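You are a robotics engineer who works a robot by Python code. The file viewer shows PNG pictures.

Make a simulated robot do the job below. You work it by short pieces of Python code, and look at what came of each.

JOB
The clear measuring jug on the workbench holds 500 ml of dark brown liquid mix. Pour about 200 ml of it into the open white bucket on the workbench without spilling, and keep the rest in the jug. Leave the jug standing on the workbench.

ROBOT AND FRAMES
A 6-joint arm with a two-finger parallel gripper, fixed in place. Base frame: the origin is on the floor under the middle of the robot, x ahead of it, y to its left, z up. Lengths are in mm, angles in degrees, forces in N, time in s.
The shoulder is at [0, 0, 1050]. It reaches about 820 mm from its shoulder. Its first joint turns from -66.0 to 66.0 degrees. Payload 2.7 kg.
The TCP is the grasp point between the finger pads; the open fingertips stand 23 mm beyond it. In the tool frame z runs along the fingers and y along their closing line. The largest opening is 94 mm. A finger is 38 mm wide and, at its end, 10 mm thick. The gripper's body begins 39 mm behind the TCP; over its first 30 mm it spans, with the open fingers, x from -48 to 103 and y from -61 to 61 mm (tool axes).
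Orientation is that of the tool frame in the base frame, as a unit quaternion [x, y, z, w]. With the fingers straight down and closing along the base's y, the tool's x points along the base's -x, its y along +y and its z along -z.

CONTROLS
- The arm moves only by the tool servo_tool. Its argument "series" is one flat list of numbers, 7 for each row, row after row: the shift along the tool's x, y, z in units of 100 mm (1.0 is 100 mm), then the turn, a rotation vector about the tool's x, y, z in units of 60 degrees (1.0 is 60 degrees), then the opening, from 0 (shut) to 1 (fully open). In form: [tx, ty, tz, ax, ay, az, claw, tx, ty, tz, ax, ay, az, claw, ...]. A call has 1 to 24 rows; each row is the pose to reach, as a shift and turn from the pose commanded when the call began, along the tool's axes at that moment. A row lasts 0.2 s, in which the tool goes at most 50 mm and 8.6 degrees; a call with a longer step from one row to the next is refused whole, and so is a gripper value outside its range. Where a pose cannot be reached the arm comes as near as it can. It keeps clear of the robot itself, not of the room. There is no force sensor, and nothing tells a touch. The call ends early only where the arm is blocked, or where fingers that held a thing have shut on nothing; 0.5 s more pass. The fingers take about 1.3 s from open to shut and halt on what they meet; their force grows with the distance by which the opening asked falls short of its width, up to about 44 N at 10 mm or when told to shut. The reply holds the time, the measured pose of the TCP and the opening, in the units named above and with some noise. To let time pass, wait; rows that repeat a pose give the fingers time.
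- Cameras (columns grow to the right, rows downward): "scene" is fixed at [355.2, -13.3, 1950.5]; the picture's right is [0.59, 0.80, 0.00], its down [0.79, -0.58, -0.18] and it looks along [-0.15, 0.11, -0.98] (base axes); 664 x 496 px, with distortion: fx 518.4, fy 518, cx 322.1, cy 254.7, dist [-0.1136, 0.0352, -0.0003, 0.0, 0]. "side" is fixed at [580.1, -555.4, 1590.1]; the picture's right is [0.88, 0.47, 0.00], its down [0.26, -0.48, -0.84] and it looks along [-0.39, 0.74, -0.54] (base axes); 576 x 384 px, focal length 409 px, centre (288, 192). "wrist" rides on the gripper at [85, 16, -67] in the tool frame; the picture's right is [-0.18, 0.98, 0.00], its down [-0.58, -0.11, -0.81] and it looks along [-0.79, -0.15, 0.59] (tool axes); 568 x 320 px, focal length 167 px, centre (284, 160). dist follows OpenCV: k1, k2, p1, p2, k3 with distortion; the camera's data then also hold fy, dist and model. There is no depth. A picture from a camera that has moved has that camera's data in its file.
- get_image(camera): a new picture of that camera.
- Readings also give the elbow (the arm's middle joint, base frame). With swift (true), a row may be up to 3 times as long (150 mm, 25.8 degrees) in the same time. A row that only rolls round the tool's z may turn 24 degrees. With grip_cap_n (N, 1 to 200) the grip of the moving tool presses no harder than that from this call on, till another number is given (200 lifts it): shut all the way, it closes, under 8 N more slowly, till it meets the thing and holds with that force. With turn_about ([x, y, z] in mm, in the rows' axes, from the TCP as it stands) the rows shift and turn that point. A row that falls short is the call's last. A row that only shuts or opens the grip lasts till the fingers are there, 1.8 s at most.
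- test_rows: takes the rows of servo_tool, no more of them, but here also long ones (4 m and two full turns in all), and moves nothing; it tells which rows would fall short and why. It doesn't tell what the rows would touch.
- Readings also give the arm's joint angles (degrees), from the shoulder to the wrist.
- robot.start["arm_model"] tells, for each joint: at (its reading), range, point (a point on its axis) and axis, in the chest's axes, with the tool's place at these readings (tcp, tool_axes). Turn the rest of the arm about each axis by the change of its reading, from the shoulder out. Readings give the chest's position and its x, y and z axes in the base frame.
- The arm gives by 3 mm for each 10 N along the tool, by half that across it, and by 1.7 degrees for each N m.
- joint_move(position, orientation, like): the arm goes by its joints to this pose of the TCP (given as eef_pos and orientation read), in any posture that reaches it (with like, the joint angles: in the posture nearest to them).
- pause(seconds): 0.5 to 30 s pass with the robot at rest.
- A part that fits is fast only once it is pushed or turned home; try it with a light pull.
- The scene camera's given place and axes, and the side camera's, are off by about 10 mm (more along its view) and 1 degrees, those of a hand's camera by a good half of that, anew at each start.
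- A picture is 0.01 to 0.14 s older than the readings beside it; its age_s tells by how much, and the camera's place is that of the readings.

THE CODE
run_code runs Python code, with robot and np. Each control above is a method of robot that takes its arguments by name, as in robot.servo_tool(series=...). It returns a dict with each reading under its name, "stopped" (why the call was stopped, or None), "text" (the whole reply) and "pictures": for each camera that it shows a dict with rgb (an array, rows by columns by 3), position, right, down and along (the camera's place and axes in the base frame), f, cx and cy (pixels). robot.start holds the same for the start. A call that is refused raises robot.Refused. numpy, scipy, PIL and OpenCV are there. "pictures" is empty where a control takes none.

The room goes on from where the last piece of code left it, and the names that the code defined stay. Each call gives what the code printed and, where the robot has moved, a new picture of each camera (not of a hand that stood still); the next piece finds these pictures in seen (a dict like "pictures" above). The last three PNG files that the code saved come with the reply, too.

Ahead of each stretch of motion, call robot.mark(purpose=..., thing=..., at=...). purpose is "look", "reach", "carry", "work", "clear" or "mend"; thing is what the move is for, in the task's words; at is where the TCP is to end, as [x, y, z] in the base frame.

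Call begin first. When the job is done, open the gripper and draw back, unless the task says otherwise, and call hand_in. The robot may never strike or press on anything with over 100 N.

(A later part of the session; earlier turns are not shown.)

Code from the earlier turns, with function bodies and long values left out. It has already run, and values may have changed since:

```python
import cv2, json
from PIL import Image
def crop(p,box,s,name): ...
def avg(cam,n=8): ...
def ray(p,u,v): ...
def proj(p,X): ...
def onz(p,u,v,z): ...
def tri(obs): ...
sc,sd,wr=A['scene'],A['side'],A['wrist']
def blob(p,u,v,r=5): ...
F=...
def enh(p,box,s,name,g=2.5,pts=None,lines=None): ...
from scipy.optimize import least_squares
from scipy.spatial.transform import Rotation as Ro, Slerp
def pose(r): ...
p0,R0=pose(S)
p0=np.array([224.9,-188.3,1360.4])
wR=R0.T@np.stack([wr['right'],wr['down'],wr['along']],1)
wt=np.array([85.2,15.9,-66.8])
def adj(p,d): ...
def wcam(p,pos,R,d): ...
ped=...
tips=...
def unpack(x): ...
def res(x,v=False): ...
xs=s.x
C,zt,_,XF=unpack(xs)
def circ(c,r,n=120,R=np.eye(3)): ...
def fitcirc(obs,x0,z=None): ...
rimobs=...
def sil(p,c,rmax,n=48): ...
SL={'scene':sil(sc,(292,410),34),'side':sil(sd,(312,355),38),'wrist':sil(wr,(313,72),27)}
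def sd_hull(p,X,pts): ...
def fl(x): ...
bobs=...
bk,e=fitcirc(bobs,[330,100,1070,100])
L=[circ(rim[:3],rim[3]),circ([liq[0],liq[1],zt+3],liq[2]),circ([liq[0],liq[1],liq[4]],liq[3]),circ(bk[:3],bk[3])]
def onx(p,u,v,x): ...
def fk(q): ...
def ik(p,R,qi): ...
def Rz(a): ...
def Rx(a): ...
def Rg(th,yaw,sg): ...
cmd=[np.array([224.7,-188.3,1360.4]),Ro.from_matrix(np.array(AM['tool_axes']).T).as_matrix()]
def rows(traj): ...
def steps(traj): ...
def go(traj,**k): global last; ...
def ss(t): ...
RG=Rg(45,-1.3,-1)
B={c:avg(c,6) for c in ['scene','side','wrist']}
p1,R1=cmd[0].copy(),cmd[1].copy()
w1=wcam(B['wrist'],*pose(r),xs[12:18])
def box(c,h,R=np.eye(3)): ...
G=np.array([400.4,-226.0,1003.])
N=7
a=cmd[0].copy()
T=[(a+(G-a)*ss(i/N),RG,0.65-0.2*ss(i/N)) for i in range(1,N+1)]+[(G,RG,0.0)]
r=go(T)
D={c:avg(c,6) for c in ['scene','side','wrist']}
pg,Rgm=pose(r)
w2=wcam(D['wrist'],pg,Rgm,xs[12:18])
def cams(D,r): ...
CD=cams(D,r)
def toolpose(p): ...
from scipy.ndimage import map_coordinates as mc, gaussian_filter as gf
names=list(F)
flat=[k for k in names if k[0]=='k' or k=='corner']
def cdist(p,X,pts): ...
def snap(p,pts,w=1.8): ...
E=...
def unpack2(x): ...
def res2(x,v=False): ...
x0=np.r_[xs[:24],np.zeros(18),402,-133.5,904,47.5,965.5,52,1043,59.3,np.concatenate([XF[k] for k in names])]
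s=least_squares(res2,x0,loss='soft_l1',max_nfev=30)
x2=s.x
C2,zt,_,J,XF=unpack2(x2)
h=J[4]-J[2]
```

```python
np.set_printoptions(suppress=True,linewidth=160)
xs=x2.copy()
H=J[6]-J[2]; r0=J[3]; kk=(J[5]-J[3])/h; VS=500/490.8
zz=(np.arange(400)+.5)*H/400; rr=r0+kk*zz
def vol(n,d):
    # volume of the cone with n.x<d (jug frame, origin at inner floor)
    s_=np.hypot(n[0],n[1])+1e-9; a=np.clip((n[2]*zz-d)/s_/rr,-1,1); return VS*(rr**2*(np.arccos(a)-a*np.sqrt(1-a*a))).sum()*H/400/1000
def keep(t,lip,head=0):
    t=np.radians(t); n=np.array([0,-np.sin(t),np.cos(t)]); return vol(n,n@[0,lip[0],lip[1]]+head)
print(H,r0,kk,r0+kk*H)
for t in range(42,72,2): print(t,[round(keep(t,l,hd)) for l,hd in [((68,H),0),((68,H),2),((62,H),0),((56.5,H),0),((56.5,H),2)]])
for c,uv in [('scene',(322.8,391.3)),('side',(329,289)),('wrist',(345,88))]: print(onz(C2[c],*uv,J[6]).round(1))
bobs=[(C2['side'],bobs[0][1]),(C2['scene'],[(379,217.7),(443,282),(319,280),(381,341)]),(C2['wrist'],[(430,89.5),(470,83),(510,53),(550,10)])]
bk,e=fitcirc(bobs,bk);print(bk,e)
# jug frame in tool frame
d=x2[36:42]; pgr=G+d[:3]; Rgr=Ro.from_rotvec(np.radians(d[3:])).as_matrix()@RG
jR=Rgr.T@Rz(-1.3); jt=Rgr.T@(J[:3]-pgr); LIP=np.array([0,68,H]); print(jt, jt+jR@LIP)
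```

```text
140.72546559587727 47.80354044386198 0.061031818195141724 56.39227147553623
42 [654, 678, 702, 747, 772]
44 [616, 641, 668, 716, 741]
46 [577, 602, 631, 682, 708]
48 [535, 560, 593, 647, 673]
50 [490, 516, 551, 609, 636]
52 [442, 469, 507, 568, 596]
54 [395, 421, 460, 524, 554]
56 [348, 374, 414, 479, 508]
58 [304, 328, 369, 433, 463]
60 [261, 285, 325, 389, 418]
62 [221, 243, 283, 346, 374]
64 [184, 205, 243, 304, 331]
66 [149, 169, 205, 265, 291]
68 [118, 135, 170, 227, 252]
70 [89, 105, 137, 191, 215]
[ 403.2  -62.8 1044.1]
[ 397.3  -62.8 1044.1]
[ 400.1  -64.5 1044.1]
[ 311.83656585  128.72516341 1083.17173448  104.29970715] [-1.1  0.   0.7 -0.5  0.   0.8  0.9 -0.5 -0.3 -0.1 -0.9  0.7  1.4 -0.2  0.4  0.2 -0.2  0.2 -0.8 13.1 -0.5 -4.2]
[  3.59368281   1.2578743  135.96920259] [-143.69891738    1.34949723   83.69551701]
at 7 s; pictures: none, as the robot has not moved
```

```python
robot.mark(purpose='carry',thing='clear measuring jug',at=[312,-58,1236])
N=6; a=cmd[0].copy(); T=[(a+np.array([0,0,55])*ss(i/N),RG,0.0) for i in range(1,N+1)]
r=go(T)
def jug(r,dd=np.zeros(6)):
    p,R=pose(r) if isinstance(r,dict) else r
    Q=Ro.from_rotvec(np.radians(dd[3:])).as_matrix(); return p+R@(Q@jt+dd[:3]),R@Q@jR
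from scipy.optimize import brentq
def level(Rj,V):
    n=Rj[2]; return brentq(lambda d:vol(n,d)-V,-100,200)
def waterline(o,Rj,d,N=181):
    n=Rj[2]; t=np.linspace(0,2*np.pi,N); c=n[0]*np.cos(t)+n[1]*np.sin(t); z=(d-r0*c)/(n[2]+kk*c); rr_=r0+kk*z
    X=np.c_[rr_*np.cos(t),rr_*np.sin(t),z]; m=z<0
    if m.any():
        e=np.array([n[0],n[1],0]); s_=np.linalg.norm(e); e/=s_; f=np.array([-e[1],e[0],0]); w=np.sqrt(max(r0**2-(d/s_)**2,0))
        Y=np.c_[r0*np.cos(t),r0*np.sin(t),0*t][m]; X[m]=e*d/s_+np.clip(Y@f,-w,w)[:,None]*f
    return o+X@Rj.T
def jl(o,Rj,V):
    return [circ(o,r0,R=Rj),circ(o+Rj[:,2]*H,J[7],R=Rj),waterline(o,Rj,level(Rj,V))]
D2={c:avg(c,3) for c in ['scene','side','wrist']}; CD2=cams(D2,r)
o,Rj=jug(r); print(o,Rj[:,2])
enh(CD2['wrist'],(190,0,380,190),5,'a.png',1,lines=jl(o,Rj,500));enh(CD2['side'],(260,240,390,384),6,'b.png',1,lines=jl(o,Rj,500))
```

```text
t: 8.5
eef_pos: [399.3, -227.9, 1057.6]
orientation: [-0.647, 0.662, 0.265, 0.271]
opening: 21.9
joint angles: [36.9, 39.0, 0.0, 69.3, 35.3, 99.5, -128.6]
elbow: [180.4, -134.0, 1280.2]
joints allow a turn about the tool's z of: [300.0, -40.0]
chest position: [-0.6, -0.0, 1049.6]
chest axes: [[1.0, 0.0, -0.0001], [0.0, 1.0, 0.0], [0.0001, 0.0, 1.0]]
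stopped None err [-1.1 -1.9 -0.4] [-0.46  0.02 -0.01]
scene None 0.5548378
side None 0.5679894
wrist None 4.605324
[ 400.14345324 -135.09469235  958.15863881] [-0.00082896  0.00236981  0.99999685]
at 9 s; pictures: scene, wrist, side, a.png, b.png
```

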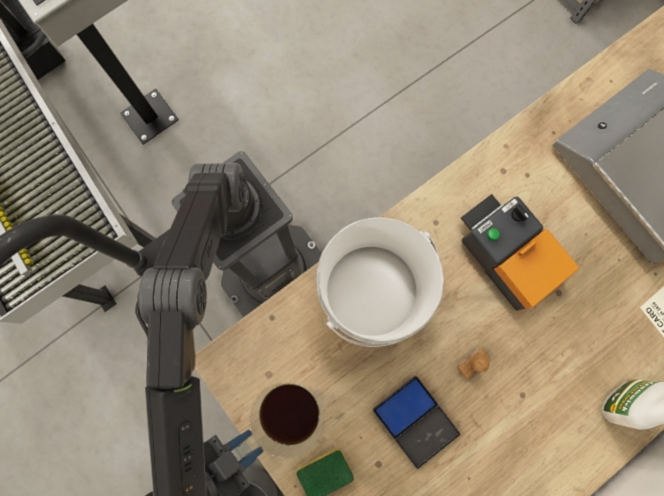

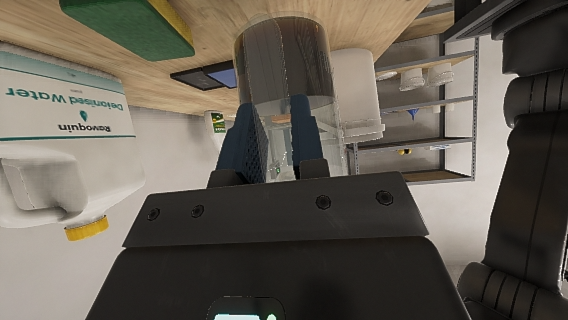

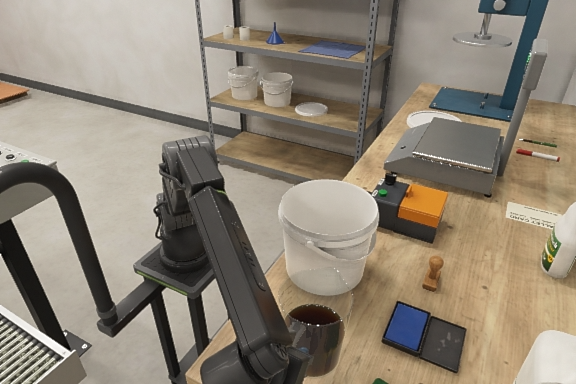

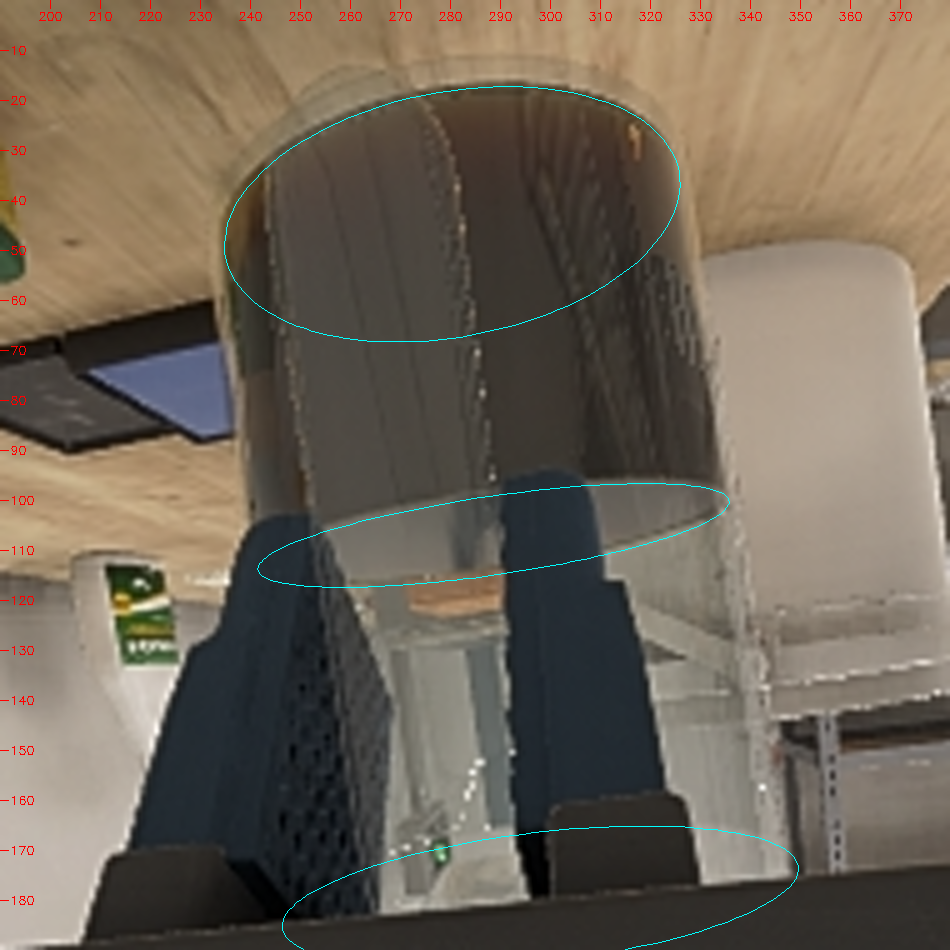

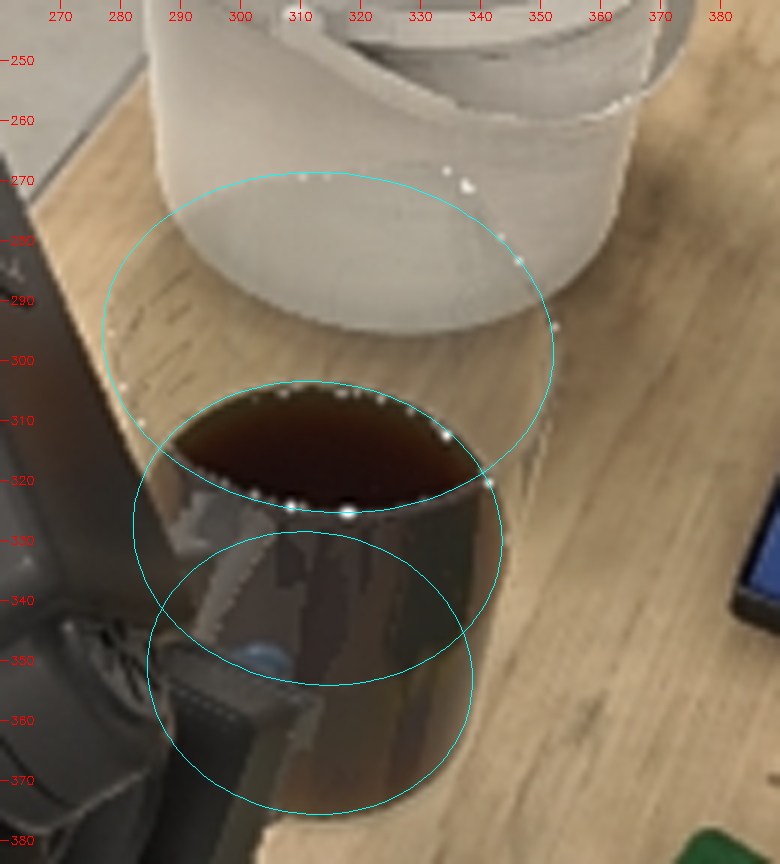

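```python
lipT=jt+jR@LIP
def tool_from(lip,tilt,yaw=-1.3):
    R=Rg(45+tilt,yaw,-1); return np.array(lip)-R@lipT,R
JP=np.concatenate([circ([0,0,z],50+(z+5)*9.3/146,36) for z in np.linspace(-5,H,25)]+[np.array([[0,70,H]]),np.array([[x,-98,z] for x in(-11,11) for z in (30,60)])])
def clear(p,R):
    o,Rj=jug((p,R)); X=o+JP@Rj.T; rho=np.hypot(X[:,0]-bk[0],X[:,1]-bk[1])
    return np.hypot(np.maximum(abs(rho-107)-6,0),np.maximum(X[:,2]-bk[2],0)).min()
def bez(P,u):
    P=[np.array(p,float) for p in P]
    while len(P)>1: P=[a+(b-a)*u for a,b in zip(P,P[1:])]
    return P[0]
pe,Re=tool_from([312,88,1162],43); print(pe)
N=24; T=[]; q=np.array(r['joint angles'])
for i in range(1,N+1):
    u=ss(i/N); p=bez([cmd[0],cmd[0]+[-15,10,125],pe+[10,-90,-10],pe],u); tl=43*np.clip((u-.25)/.75,0,1)**1.7; R=Rg(45+tl,-1.3,-1); T.append((p,R,0.0))
    q,e=ik(p,R,q); print(i,p.round(),round(tl,1),(p+R@lipT).round(),round(clear(p,R)),q.round())
print(steps(T)); print(robot.test_rows(series=rows(T))['text'])
```

```text
[ 310.02472245  -58.52521174 1240.62951207]
1 [ 400. -226. 1060.] 0.0 [ 402.  -65. 1102.] 101 [  37.   39.    0.   69.   36.  100. -128.]
2 [ 399. -225. 1065.] 0.0 [ 402.  -65. 1108.] 101 [  37.   38.    0.   69.   36.  100. -128.]
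3 [ 398. -224. 1074.] 0.0 [ 400.  -64. 1116.] 102 [  37.   38.    0.   69.   36.  101. -127.]
4 [ 396. -223. 1085.] 0.0 [ 399.  -62. 1127.] 103 [  37.   36.    0.   69.   36.  102. -127.]
5 [ 394. -221. 1097.] 0.0 [ 396.  -60. 1140.] 100 [  37.   35.    0.   69.   36.  103. -126.]
6 [ 390. -217. 1111.] 0.0 [ 392.  -56. 1154.] 97 [  37.   34.    0.   69.   36.  105. -125.]
7 [ 386. -213. 1126.] 0.0 [ 388.  -52. 1168.] 92 [  37.   32.    0.   69.   37.  106. -124.]
8 [ 380. -207. 1140.] 0.0 [ 383.  -46. 1183.] 86 [  37.   30.    0.   69.   37.  107. -123.]
9 [ 374. -200. 1155.] 0.7 [ 377.  -39. 1195.] 80 [  36.   27.    0.   70.   37.  108. -122.]
10 [ 368. -192. 1168.] 2.1 [ 370.  -30. 1205.] 73 [  36.   25.    0.   72.   36.  108. -120.]
11 [ 361. -183. 1181.] 4.1 [ 363.  -19. 1212.] 66 [  35.   22.    0.   73.   35.  107. -119.]
12 [ 353. -172. 1192.] 6.6 [ 356.   -8. 1216.] 59 [  33.   18.    0.   75.   33.  106. -118.]
13 [ 346. -161. 1203.] 9.7 [ 349.    5. 1217.] 52 [  32.   15.    0.   77.   31.  105. -117.]
14 [ 339. -149. 1211.] 13.2 [ 342.   18. 1216.] 46 [  29.   11.    0.   80.   29.  104. -115.]
15 [ 333. -136. 1219.] 16.9 [ 335.   30. 1212.] 41 [  27.    8.    0.   82.   26.  102. -113.]
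16 [ 327. -123. 1225.] 20.9 [ 330.   42. 1207.] 36 [  24.    5.    0.   84.   22.  100. -110.]
17 [ 322. -111. 1229.] 24.9 [ 325.   53. 1200.] 32 [  21.    2.    0.   86.   19.   98. -108.]
18 [ 318.  -99. 1233.] 28.9 [ 321.   62. 1192.] 28 [  17.   -0.    0.   88.   16.   97. -105.]
19 [ 315.  -88. 1236.] 32.7 [ 318.   70. 1185.] 24 [  14.   -2.    0.   89.   12.   95. -101.]
20 [ 313.  -78. 1238.] 36.0 [ 315.   77. 1177.] 21 [ 10.  -4.   0.  91.   9.  94. -98.]
21 [ 312.  -70. 1239.] 38.9 [ 314.   82. 1171.] 19 [  7.  -5.   0.  92.   6.  93. -96.]
22 [ 311.  -64. 1240.] 41.1 [ 313.   85. 1166.] 17 [  5.  -6.   0.  93.   4.  93. -93.]
23 [ 310.  -60. 1240.] 42.5 [ 312.   87. 1163.] 16 [  3.  -6.   0.  93.   2.  93. -92.]
24 [ 310.  -59. 1241.] 43.0 [ 312.   88. 1162.] 16 [  3.  -6.   0.  93.   2.  93. -92.]
(np.float64(17.291239882974004), np.float64(4.034833911477947))
every row is in reach
at 9 s; pictures: scene, wrist, side
```

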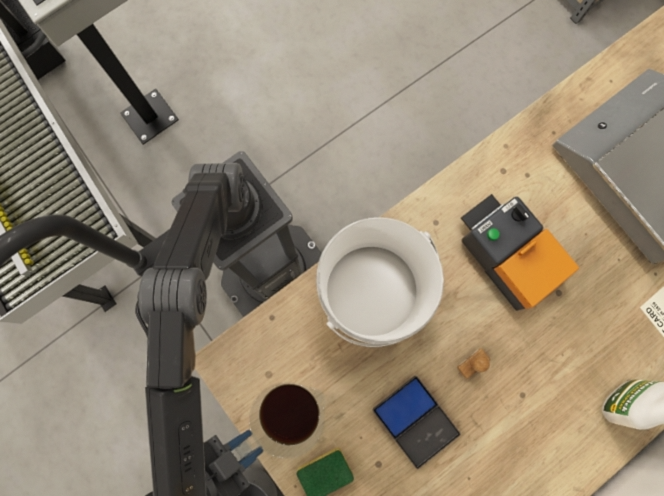

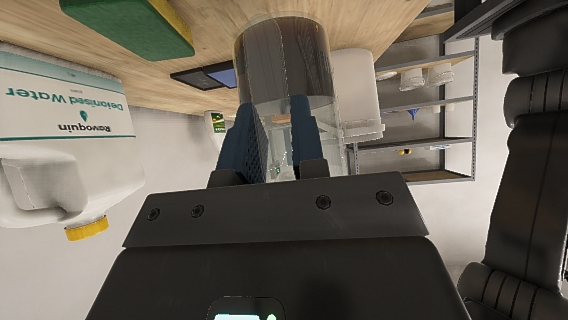

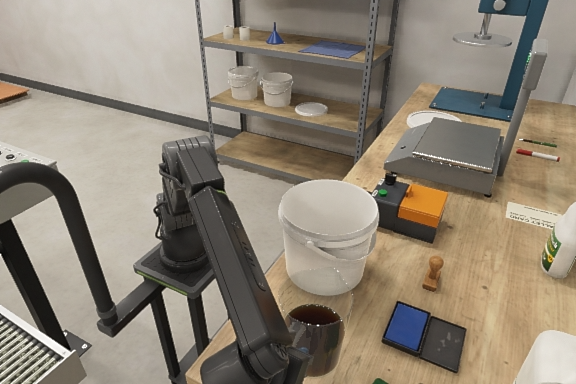

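```python
pe,Re=tool_from([312,88,1165],43); T=[]
for i in range(1,N+1):
    u=ss(i/N); p=bez([cmd[0],cmd[0]+[-15,10,125],pe+[10,-90,-10],pe],u); tl=43*np.clip((u-.25)/.75,0,1)**1.7; T.append((p,Rg(45+tl,-1.3,-1),0.0))
robot.mark(purpose='carry',thing='clear measuring jug',at=pe.tolist())
r=go(T); r3=r
D3={c:avg(c,5) for c in ['scene','side','wrist']}; CD3=cams(D3,r)
o,Rj=jug(r); print(o,np.degrees(np.arccos(Rj[2,2])))
enh(CD3['wrist'],(190,0,380,190),5,'a.png',1,lines=jl(o,Rj,500));enh(CD3['side'],(240,120,390,260),6,'b.png',1,lines=jl(o,Rj,500));enh(CD3['scene'],(280,210,450,370),6,'c.png',1,lines=jl(o,Rj,500))
```

```text
t: 13.8
eef_pos: [310.1, -58.1, 1243.2]
orientation: [-0.698, 0.716, 0.013, 0.015]
opening: 21.9
joint angles: [3.0, -6.0, 0.0, 92.9, 2.2, 93.0, -91.6]
elbow: [-2.8, -1.2, 1372.4]
joints allow a turn about the tool's z of: [260.0, -80.0]
chest position: [-0.6, -0.0, 1049.6]
chest axes: [[1.0, 0.0, -0.0001], [0.0, 1.0, 0.0], [0.0001, 0.0, 1.0]]
stopped None err [ 0.1  0.4 -0.4] [ 0.27 -0.14 -0.16]
scene None 0.6595647
side None 0.67439455
wrist None 6.303579
[ 309.20423052  -56.2805923  1107.19261708] 42.39995160690767
at 14 s; pictures: scene, wrist, side, a.png, b.png, c.png
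```

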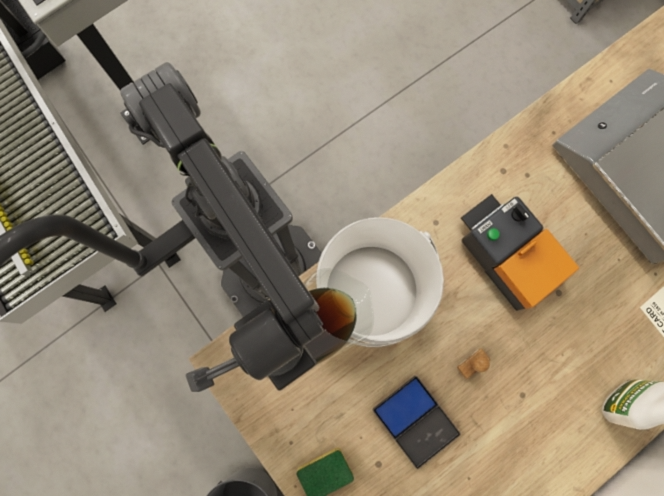

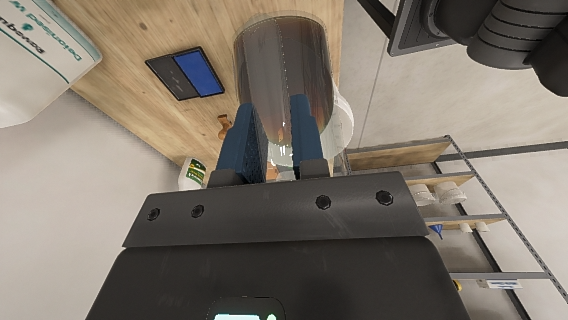

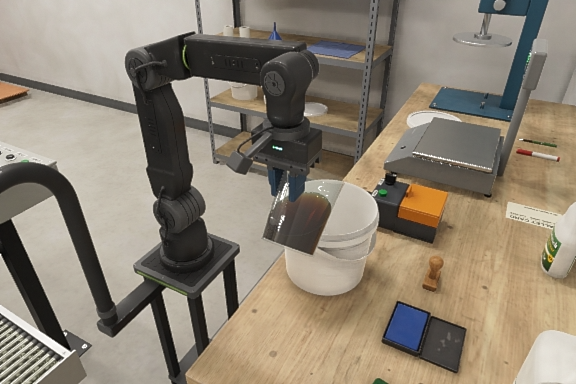

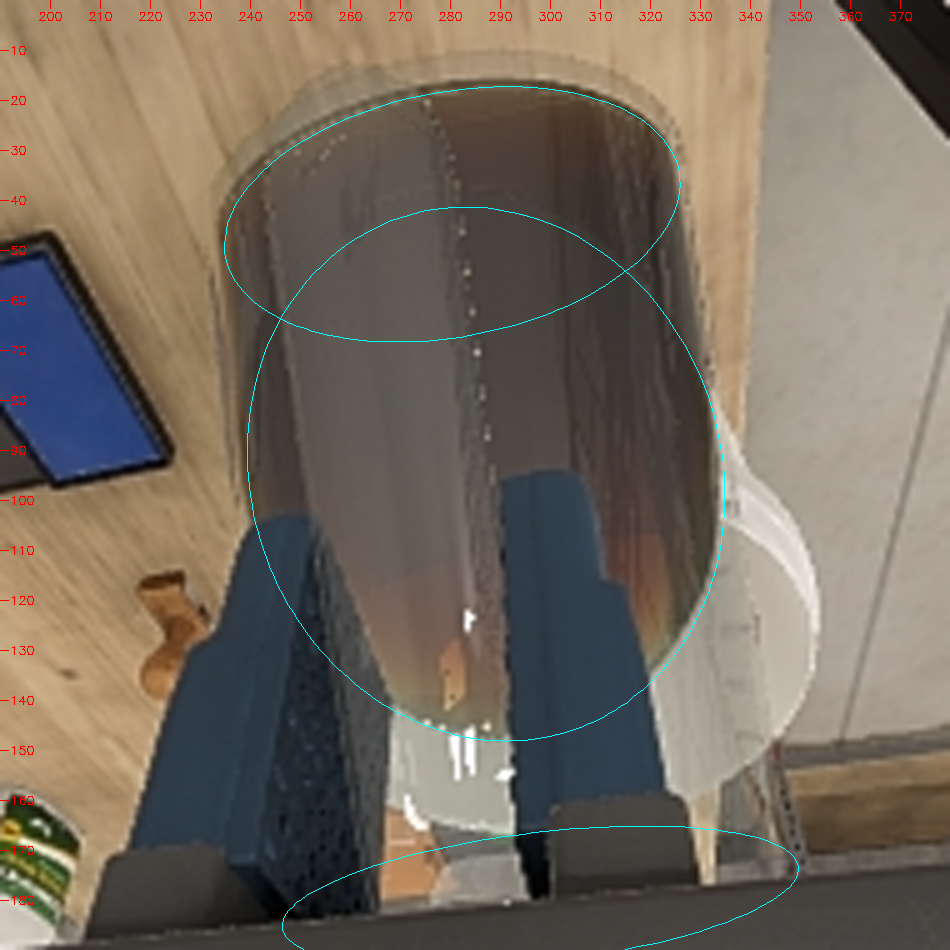

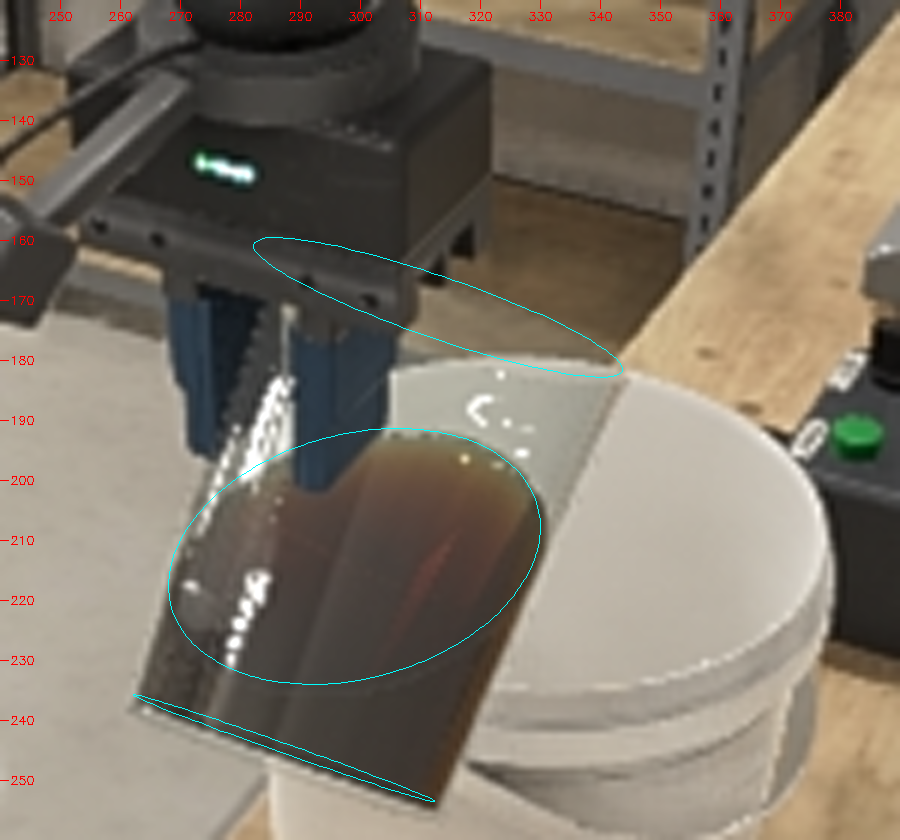

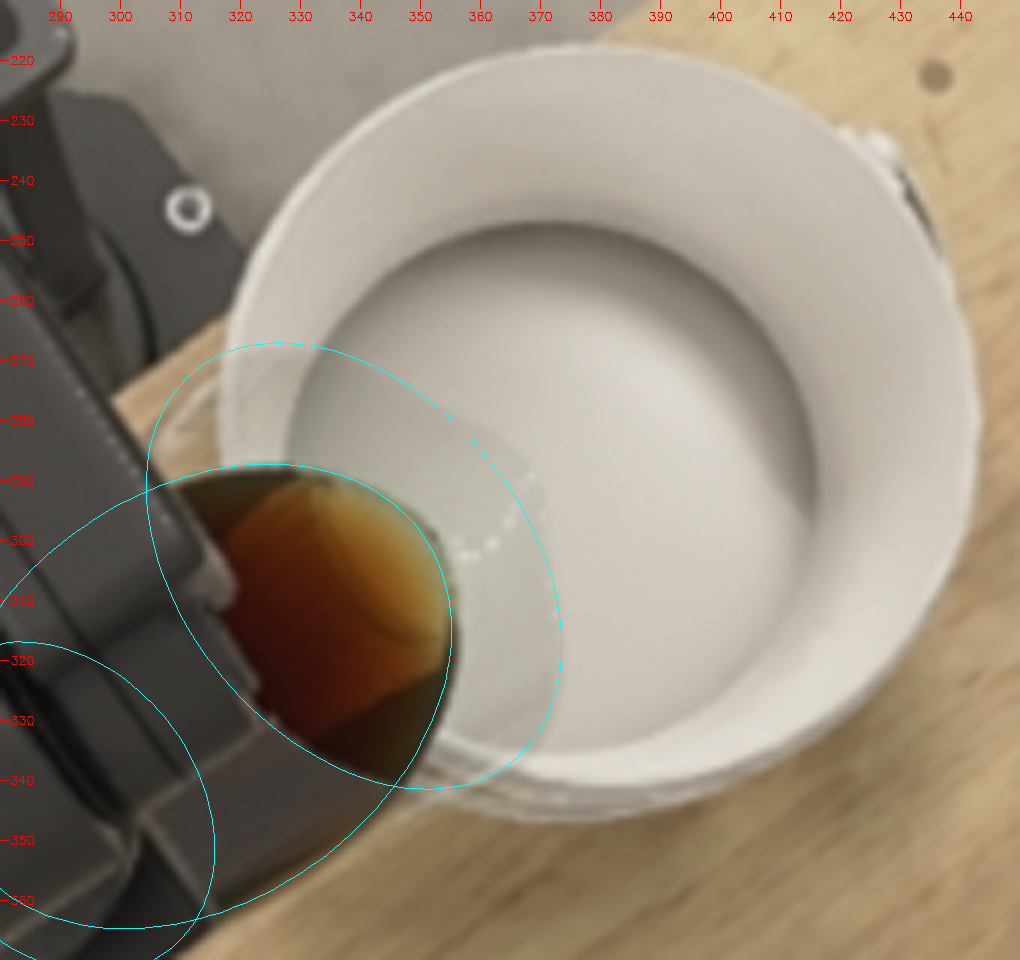

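```python
def lipat(t): return np.array([312,88,1165-(t-43)*2.0])
N=20; T=[]
for i in range(1,N+1):
    u=i/N; tl=43+13*(0.5*ss(u)+0.5*(1-(1-u)**2)); T.append((*tool_from(lipat(tl),tl),0.0))
print([round(clear(p,R)) for p,R,g in T],steps(T))
robot.mark(purpose='work',thing='pour about 200 ml from the jug into the white bucket',at=T[-1][0].tolist())
r=go(T)
ims=[]
for i in range(6):
    p=robot.get_image(camera='scene')['pictures']['scene']; ims.append(cv2.resize(p['rgb'][235:365,295:425],None,fx=3,fy=3,interpolation=cv2.INTER_CUBIC))
Image.fromarray(np.vstack([np.hstack(ims[:3]),np.hstack(ims[3:])])).save('a.png')
```

```text
[18, 19, 19, 19, 19, 20, 20, 20, 20, 20, 20, 20, 20, 20, 20, 20, 20, 20, 20, 20] (np.float64(1.4533729551704364), np.float64(0.8661250000000047))
t: 18.3
eef_pos: [310.5, -37.0, 1248.9]
orientation: [-0.695, 0.712, -0.068, -0.068]
opening: 21.9
joint angles: [-8.1, -7.1, 0.0, 95.5, -10.9, 93.2, -81.1]
elbow: [-11.4, -1.9, 1369.7]
joints allow a turn about the tool's z of: [250.0, -90.0]
chest position: [-0.6, -0.0, 1049.6]
chest axes: [[1.0, 0.0, -0.0001], [0.0, 1.0, 0.0], [0.0001, 0.0, 1.0]]
stopped None err [-0.   0.1  0.3] [-0.04 -0.13 -0.07]
at 21 s; pictures: scene, wrist, side, a.png
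```

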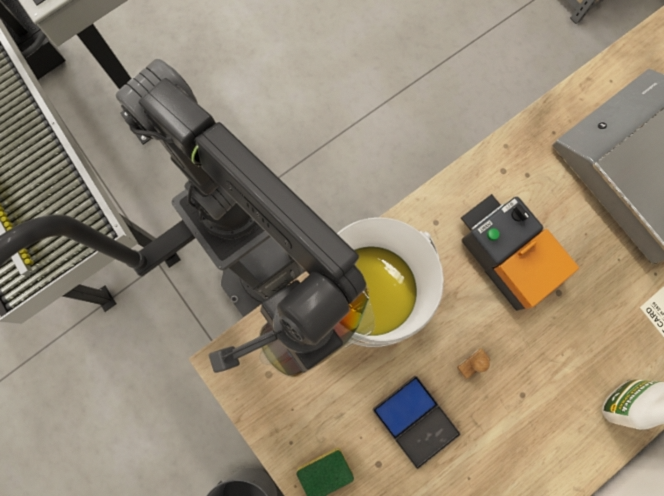

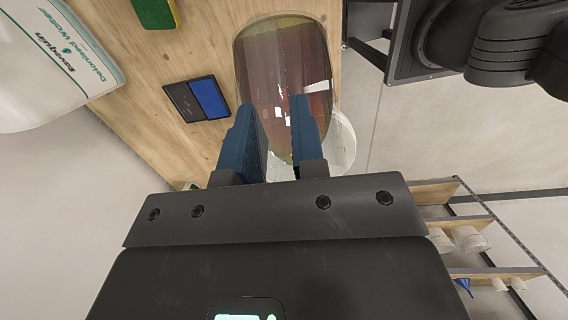

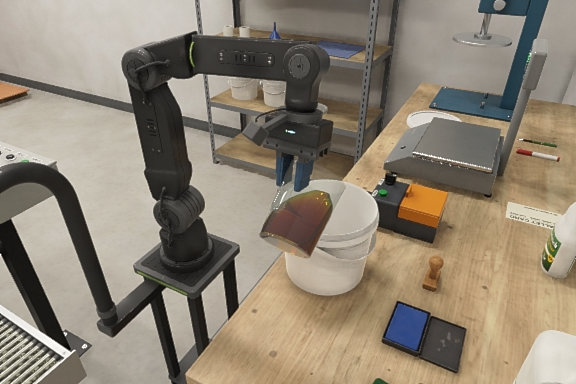

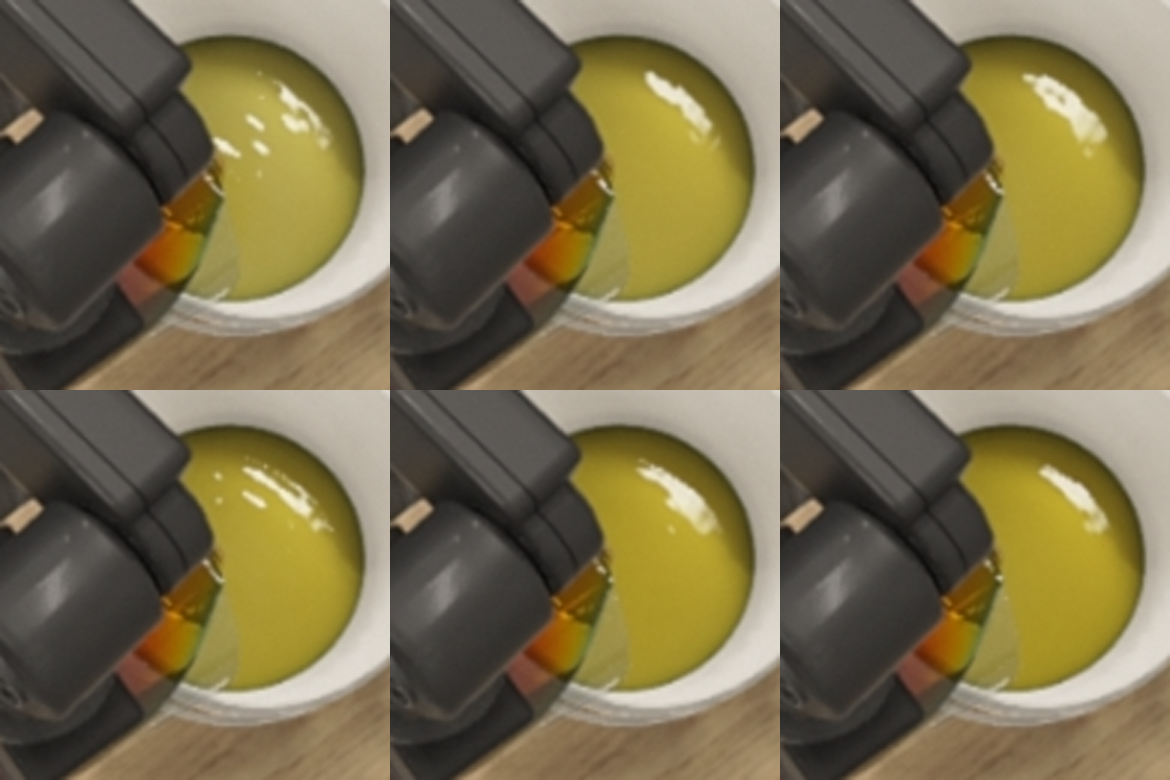

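```python
r4=r
D4={c:avg(c,3) for c in ['scene','side','wrist']}; CD4=cams(D4,r)
dd=np.array([0,0,0,0,0.7,0]); o,Rj=jug(r,dd); print(np.degrees(np.arccos(Rj[2,2])),np.degrees(np.arccos(jug(r)[1][2,2])))
LL=jl(o,Rj,300)+[waterline(o,Rj,level(Rj,400))]
enh(CD4['wrist'],(200,0,360,190),5,'a.png',1,lines=LL);enh(CD4['side'],(250,170,350,265),10,'b.png',1,lines=LL);enh(CD4['side'],(250,170,350,265),10,'c.png',1)
```

```text
scene None 0.61774945
side None 0.57614774
wrist None 2.054467
56.41084899863678 55.710853706250646
at 28 s; pictures: a.png, b.png, c.png
```

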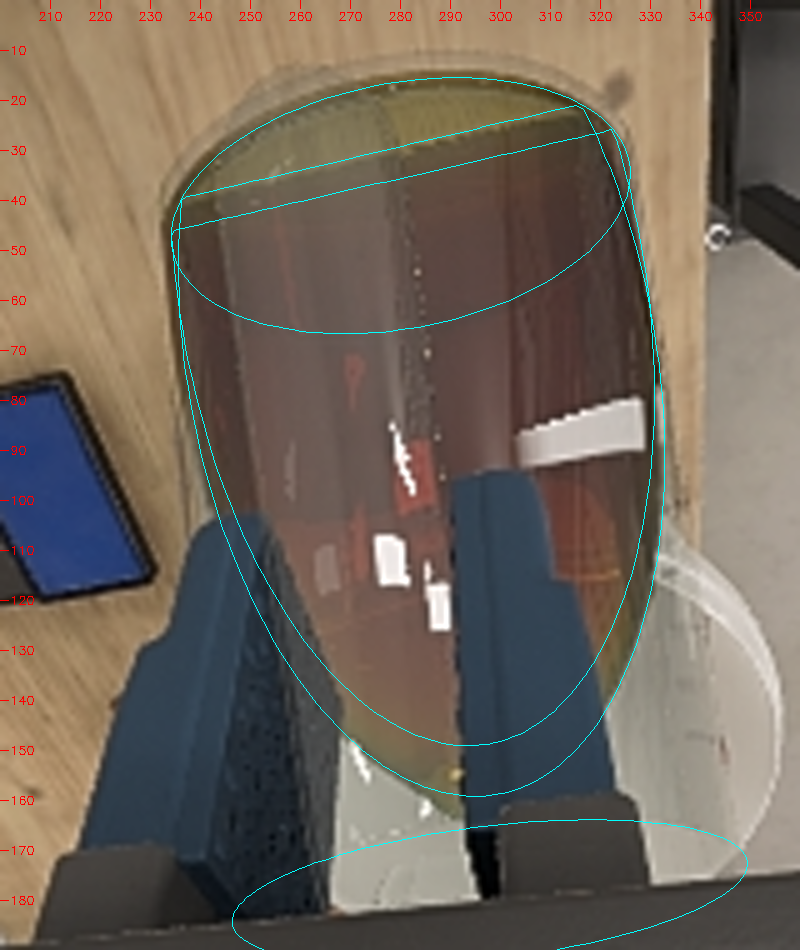

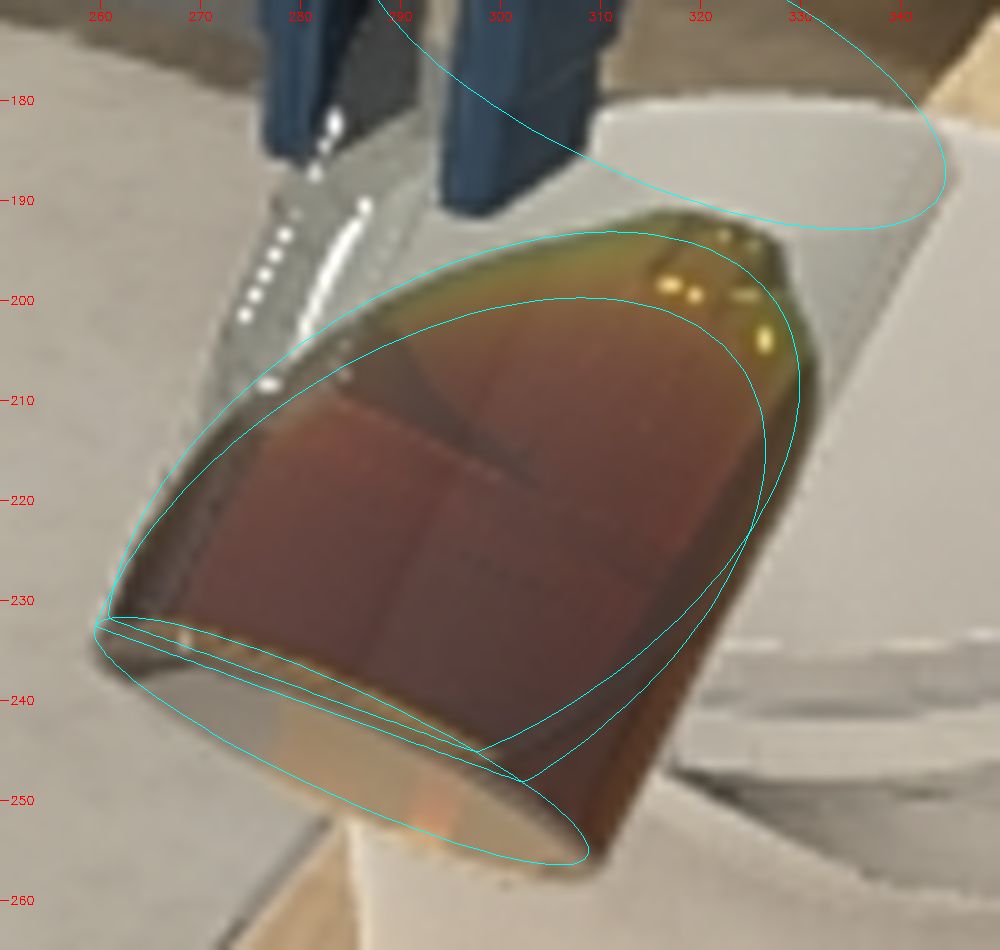

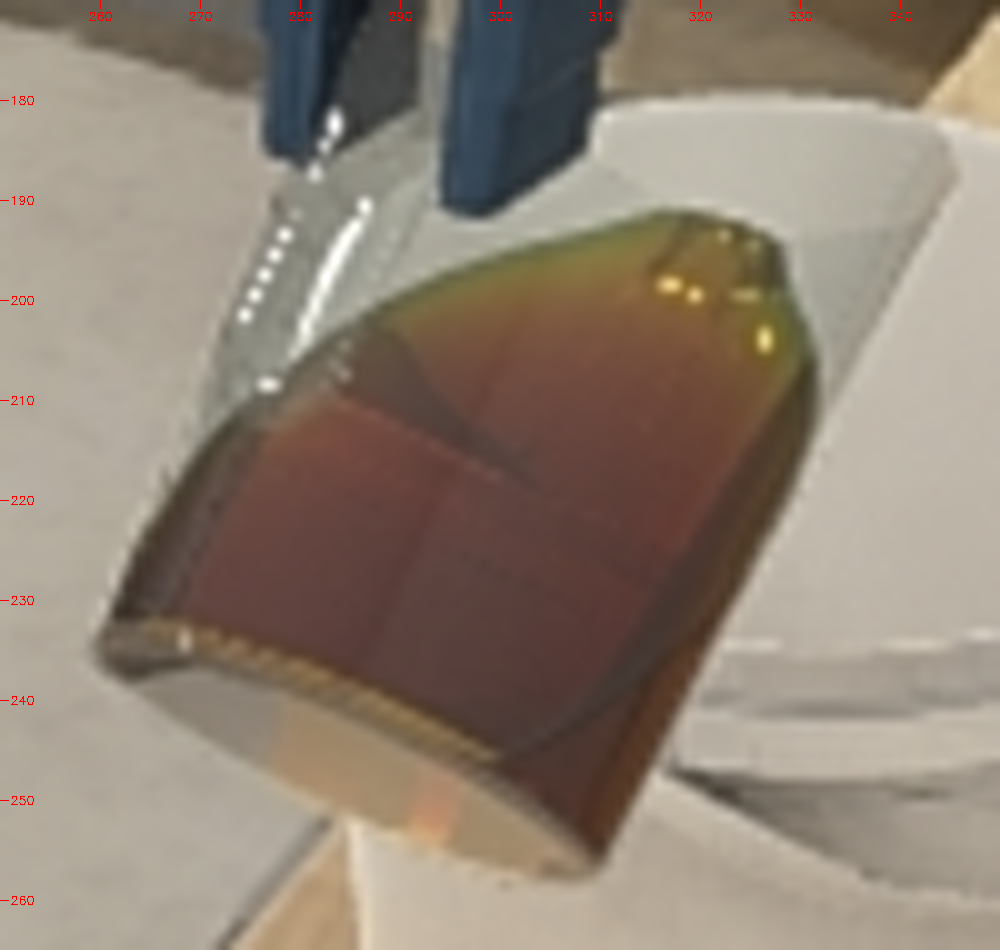

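```python
def fitV(CD,r,botw,wlw,wls,wlsc=None,V0=400,v=True):
    def f(x):
        dd=np.array([x[1],x[2],x[3],0,x[4],0]); p,R=pose(r); R=Rx(x[5])@R
        o,Rj=jug((p,R),dd); w=wcam(CD['wrist'],p,R,xs[12:18]); WL=waterline(o,Rj,level(Rj,x[0]))
        out=[cdist(w,circ(o,r0,R=Rj),botw)/.3,cdist(w,WL,wlw)/.4]
        if wls is not None: out.append(cdist(CD['side'],WL,wls+x[6:8])/.5)
        if wlsc is not None: out.append(cdist(CD['scene'],WL,wlsc+x[8:10])/.5)
        f.o=out
        return np.concatenate(out+[x[1:4]/.4,[x[4]/2,x[5]/.2],x[6:10]/.7])
    s=least_squares(f,np.r_[V0,0,0,0,.7,0,0,0,0,0],loss='soft_l1',diff_step=None,x_scale=np.r_[10,np.ones(9)],max_nfev=20)
    print(s.x.round(2),np.sqrt(np.linalg.inv(s.jac.T@s.jac)[0,0]).round(1))
    if v:
        for e in f.o: print(e.round(1))
    return s.x
w=CD4['wrist']
bw=snap(w,[(243,31.5),(250,26.5),(260,21.3),(270,18),(282,16),(292,15.6),(302,16.2),(311,18.5)],1.2)
wl=np.r_[snap(w,[(247,37.8),(262,34.3),(272,32),(285,28.6),(295,26.5),(305,24.3),(311,22.9)],1.2),snap(w,[(323,139),(326,132),(329,121)],1.2),snap(w,[(273,152),(276,155)],1.2)]
ws=np.r_[snap(CD4['side'],[(263,227),(268,218),(273,212),(283,204),(290,199.8),(300,195.7),(306,194)],1.2),snap(CD4['side'],[(331,206),(331.5,211)],1.2)]
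x4=fitV(CD4,r4,bw,wl,ws)
w=CD3['wrist']
bw3=snap(w,[(243,31.5),(250,26.5),(260,21.3),(270,18),(282,16),(292,15.6),(302,16.2),(311,18.5)],1.2)
wl3=np.r_[snap(w,[(271,142.5),(277,145),(288,146)],1.2),snap(w,[(322,132),(326,125),(330,116)],1.2)]
ws3=snap(CD3['side'],[(306,192.5),(314,193),(321,195.5),(327,200),(330.5,206)],1.2)
wc3=snap(CD3['scene'],[(314,289.3),(322,287.8),(332,288.2),(342,291.5),(350,297.5),(355,307),(356.5,318),(354,329),(343,344),(330,355),(320,361)],1.2)
x3=fitV(CD3,r3,bw3,wl3,ws3,wc3,500)
def col(p): a=p['avg'] if 'avg' in p else p['rgb'].astype(float); return a[288:304,384:398].reshape(-1,3).mean(0).round(1),a[226:236,375:390].reshape(-1,3).mean(0).round(1)
print(col(D3['scene']),col(seen['scene']),col(D4['scene']),[m[170:200,270:300].reshape(-1,3).mean(0).round() for m in ims])
```

```text
[392.01  -0.2   -0.3   -0.37   1.29  -0.91  -1.64   0.61   0.     0.  ] 2.9
[-0.2 -0.3  0.7  1.   0.4  0.1  0.3 -1. ]
[-0.2 -0.5  0.1 -0.3  0.1 -0.2 -1.5 -0.8  0.1  1.2  1.3 -0. ]
[-0.1  0.1  0.4  1.8  0.1 -0.2 -0.4  0.7  1.2]
[493.55  -0.14  -0.73   0.03   0.84   0.13  -0.92   0.18  -1.6    0.28] 4.3
[ 1.1  0.9  0.2  0.  -0.6 -0.3 -0.6 -0.3]
[-0.3 -0.4 -5.4  1.   0.1  0.4]
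[-0.7  0.4  0.4 -0.1  0.4]
[ 0.1 -0.1 -1.   0.1  1.8  0.5  0.  -0.  -0.5 -0.7  0.8]
(array([211.1, 205.2, 195.3], dtype=float32), array([194.1, 186.9, 173.7], dtype=float32)) (array([177.3, 153.9,  37. ]), array([193.9, 186.6, 173.2])) (array([176.1, 148.5,  25.7], dtype=float32), array([194. , 186.6, 173.4], dtype=float32)) [array([180., 165.,  78.]), array([178., 160.,  58.]), array([178., 158.,  52.]), array([178., 158.,  51.]), array([177., 155.,  42.]), array([177., 155.,  41.])]
at 28 s; pictures: none, as the robot has not moved
```

```python
N=7; T=[]
for i in range(1,N+1):
    tl=56+4.3*ss(i/N); T.append((*tool_from(lipat(tl),tl),0.0))
print([round(clear(p,R)) for p,R,g in T],steps(T))
robot.mark(purpose='work',thing='pour about 200 ml from the jug into the white bucket',at=T[-1][0].tolist())
r=go(T)
r5=r=robot.pause(seconds=4); print(r['text'])
D5={c:avg(c,2) for c in ['scene','side','wrist']}; CD5=cams(D5,r)
o,Rj=jug(r,dd); print(np.degrees(np.arccos(Rj[2,2])),col(D5['scene']))
LL=jl(o,Rj,300)
enh(CD5['wrist'],(200,0,360,190),5,'a.png',1,lines=LL);enh(CD5['side'],(250,170,350,265),10,'b.png',1,lines=LL);enh(CD5['wrist'],(225,5,335,65),10,'c.png',1.5)
```

```text
[20, 20, 20, 19, 19, 19, 19] (np.float64(1.8266986755693515), np.float64(0.9151603498542239))
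t: 29.6
eef_pos: [310.0, -29.1, 1249.3]
orientation: [-0.694, 0.708, -0.09, -0.096]
opening: 21.9
joint angles: [-11.6, -6.8, 0.0, 96.1, -14.7, 94.3, -77.8]
elbow: [-11.3, -1.2, 1370.0]
joints allow a turn about the tool's z of: [250.0, -90.0]
chest position: [-0.7, -0.0, 1049.6]
chest axes: [[1.0, 0.0, -0.0001], [0.0, 1.0, 0.0], [0.0001, 0.0, 1.0]]
stopped None err [-0.7 -0.6  0.3] [0.19 0.33 0.11]
t: 33.9
eef_pos: [310.2, -29.2, 1249.5]
orientation: [-0.693, 0.709, -0.091, -0.095]
opening: 21.9
joint angles: [-11.6, -6.8, 0.0, 96.1, -14.7, 94.3, -77.8]
elbow: [-11.3, -1.2, 1370.0]
chest position: [-0.7, -0.0, 1049.6]
chest axes: [[1.0, 0.0, 0.0], [0.0, 1.0, 0.0], [0.0, 0.0, 1.0]]
scene None 0.41385046
side None 0.42476323
wrist None 5.108766
60.48609623787257 (array([169.3, 126.8,   1. ], dtype=float32), array([194. , 186.7, 173.3], dtype=float32))
at 34 s; pictures: scene, wrist, side, a.png, b.png, c.png
```

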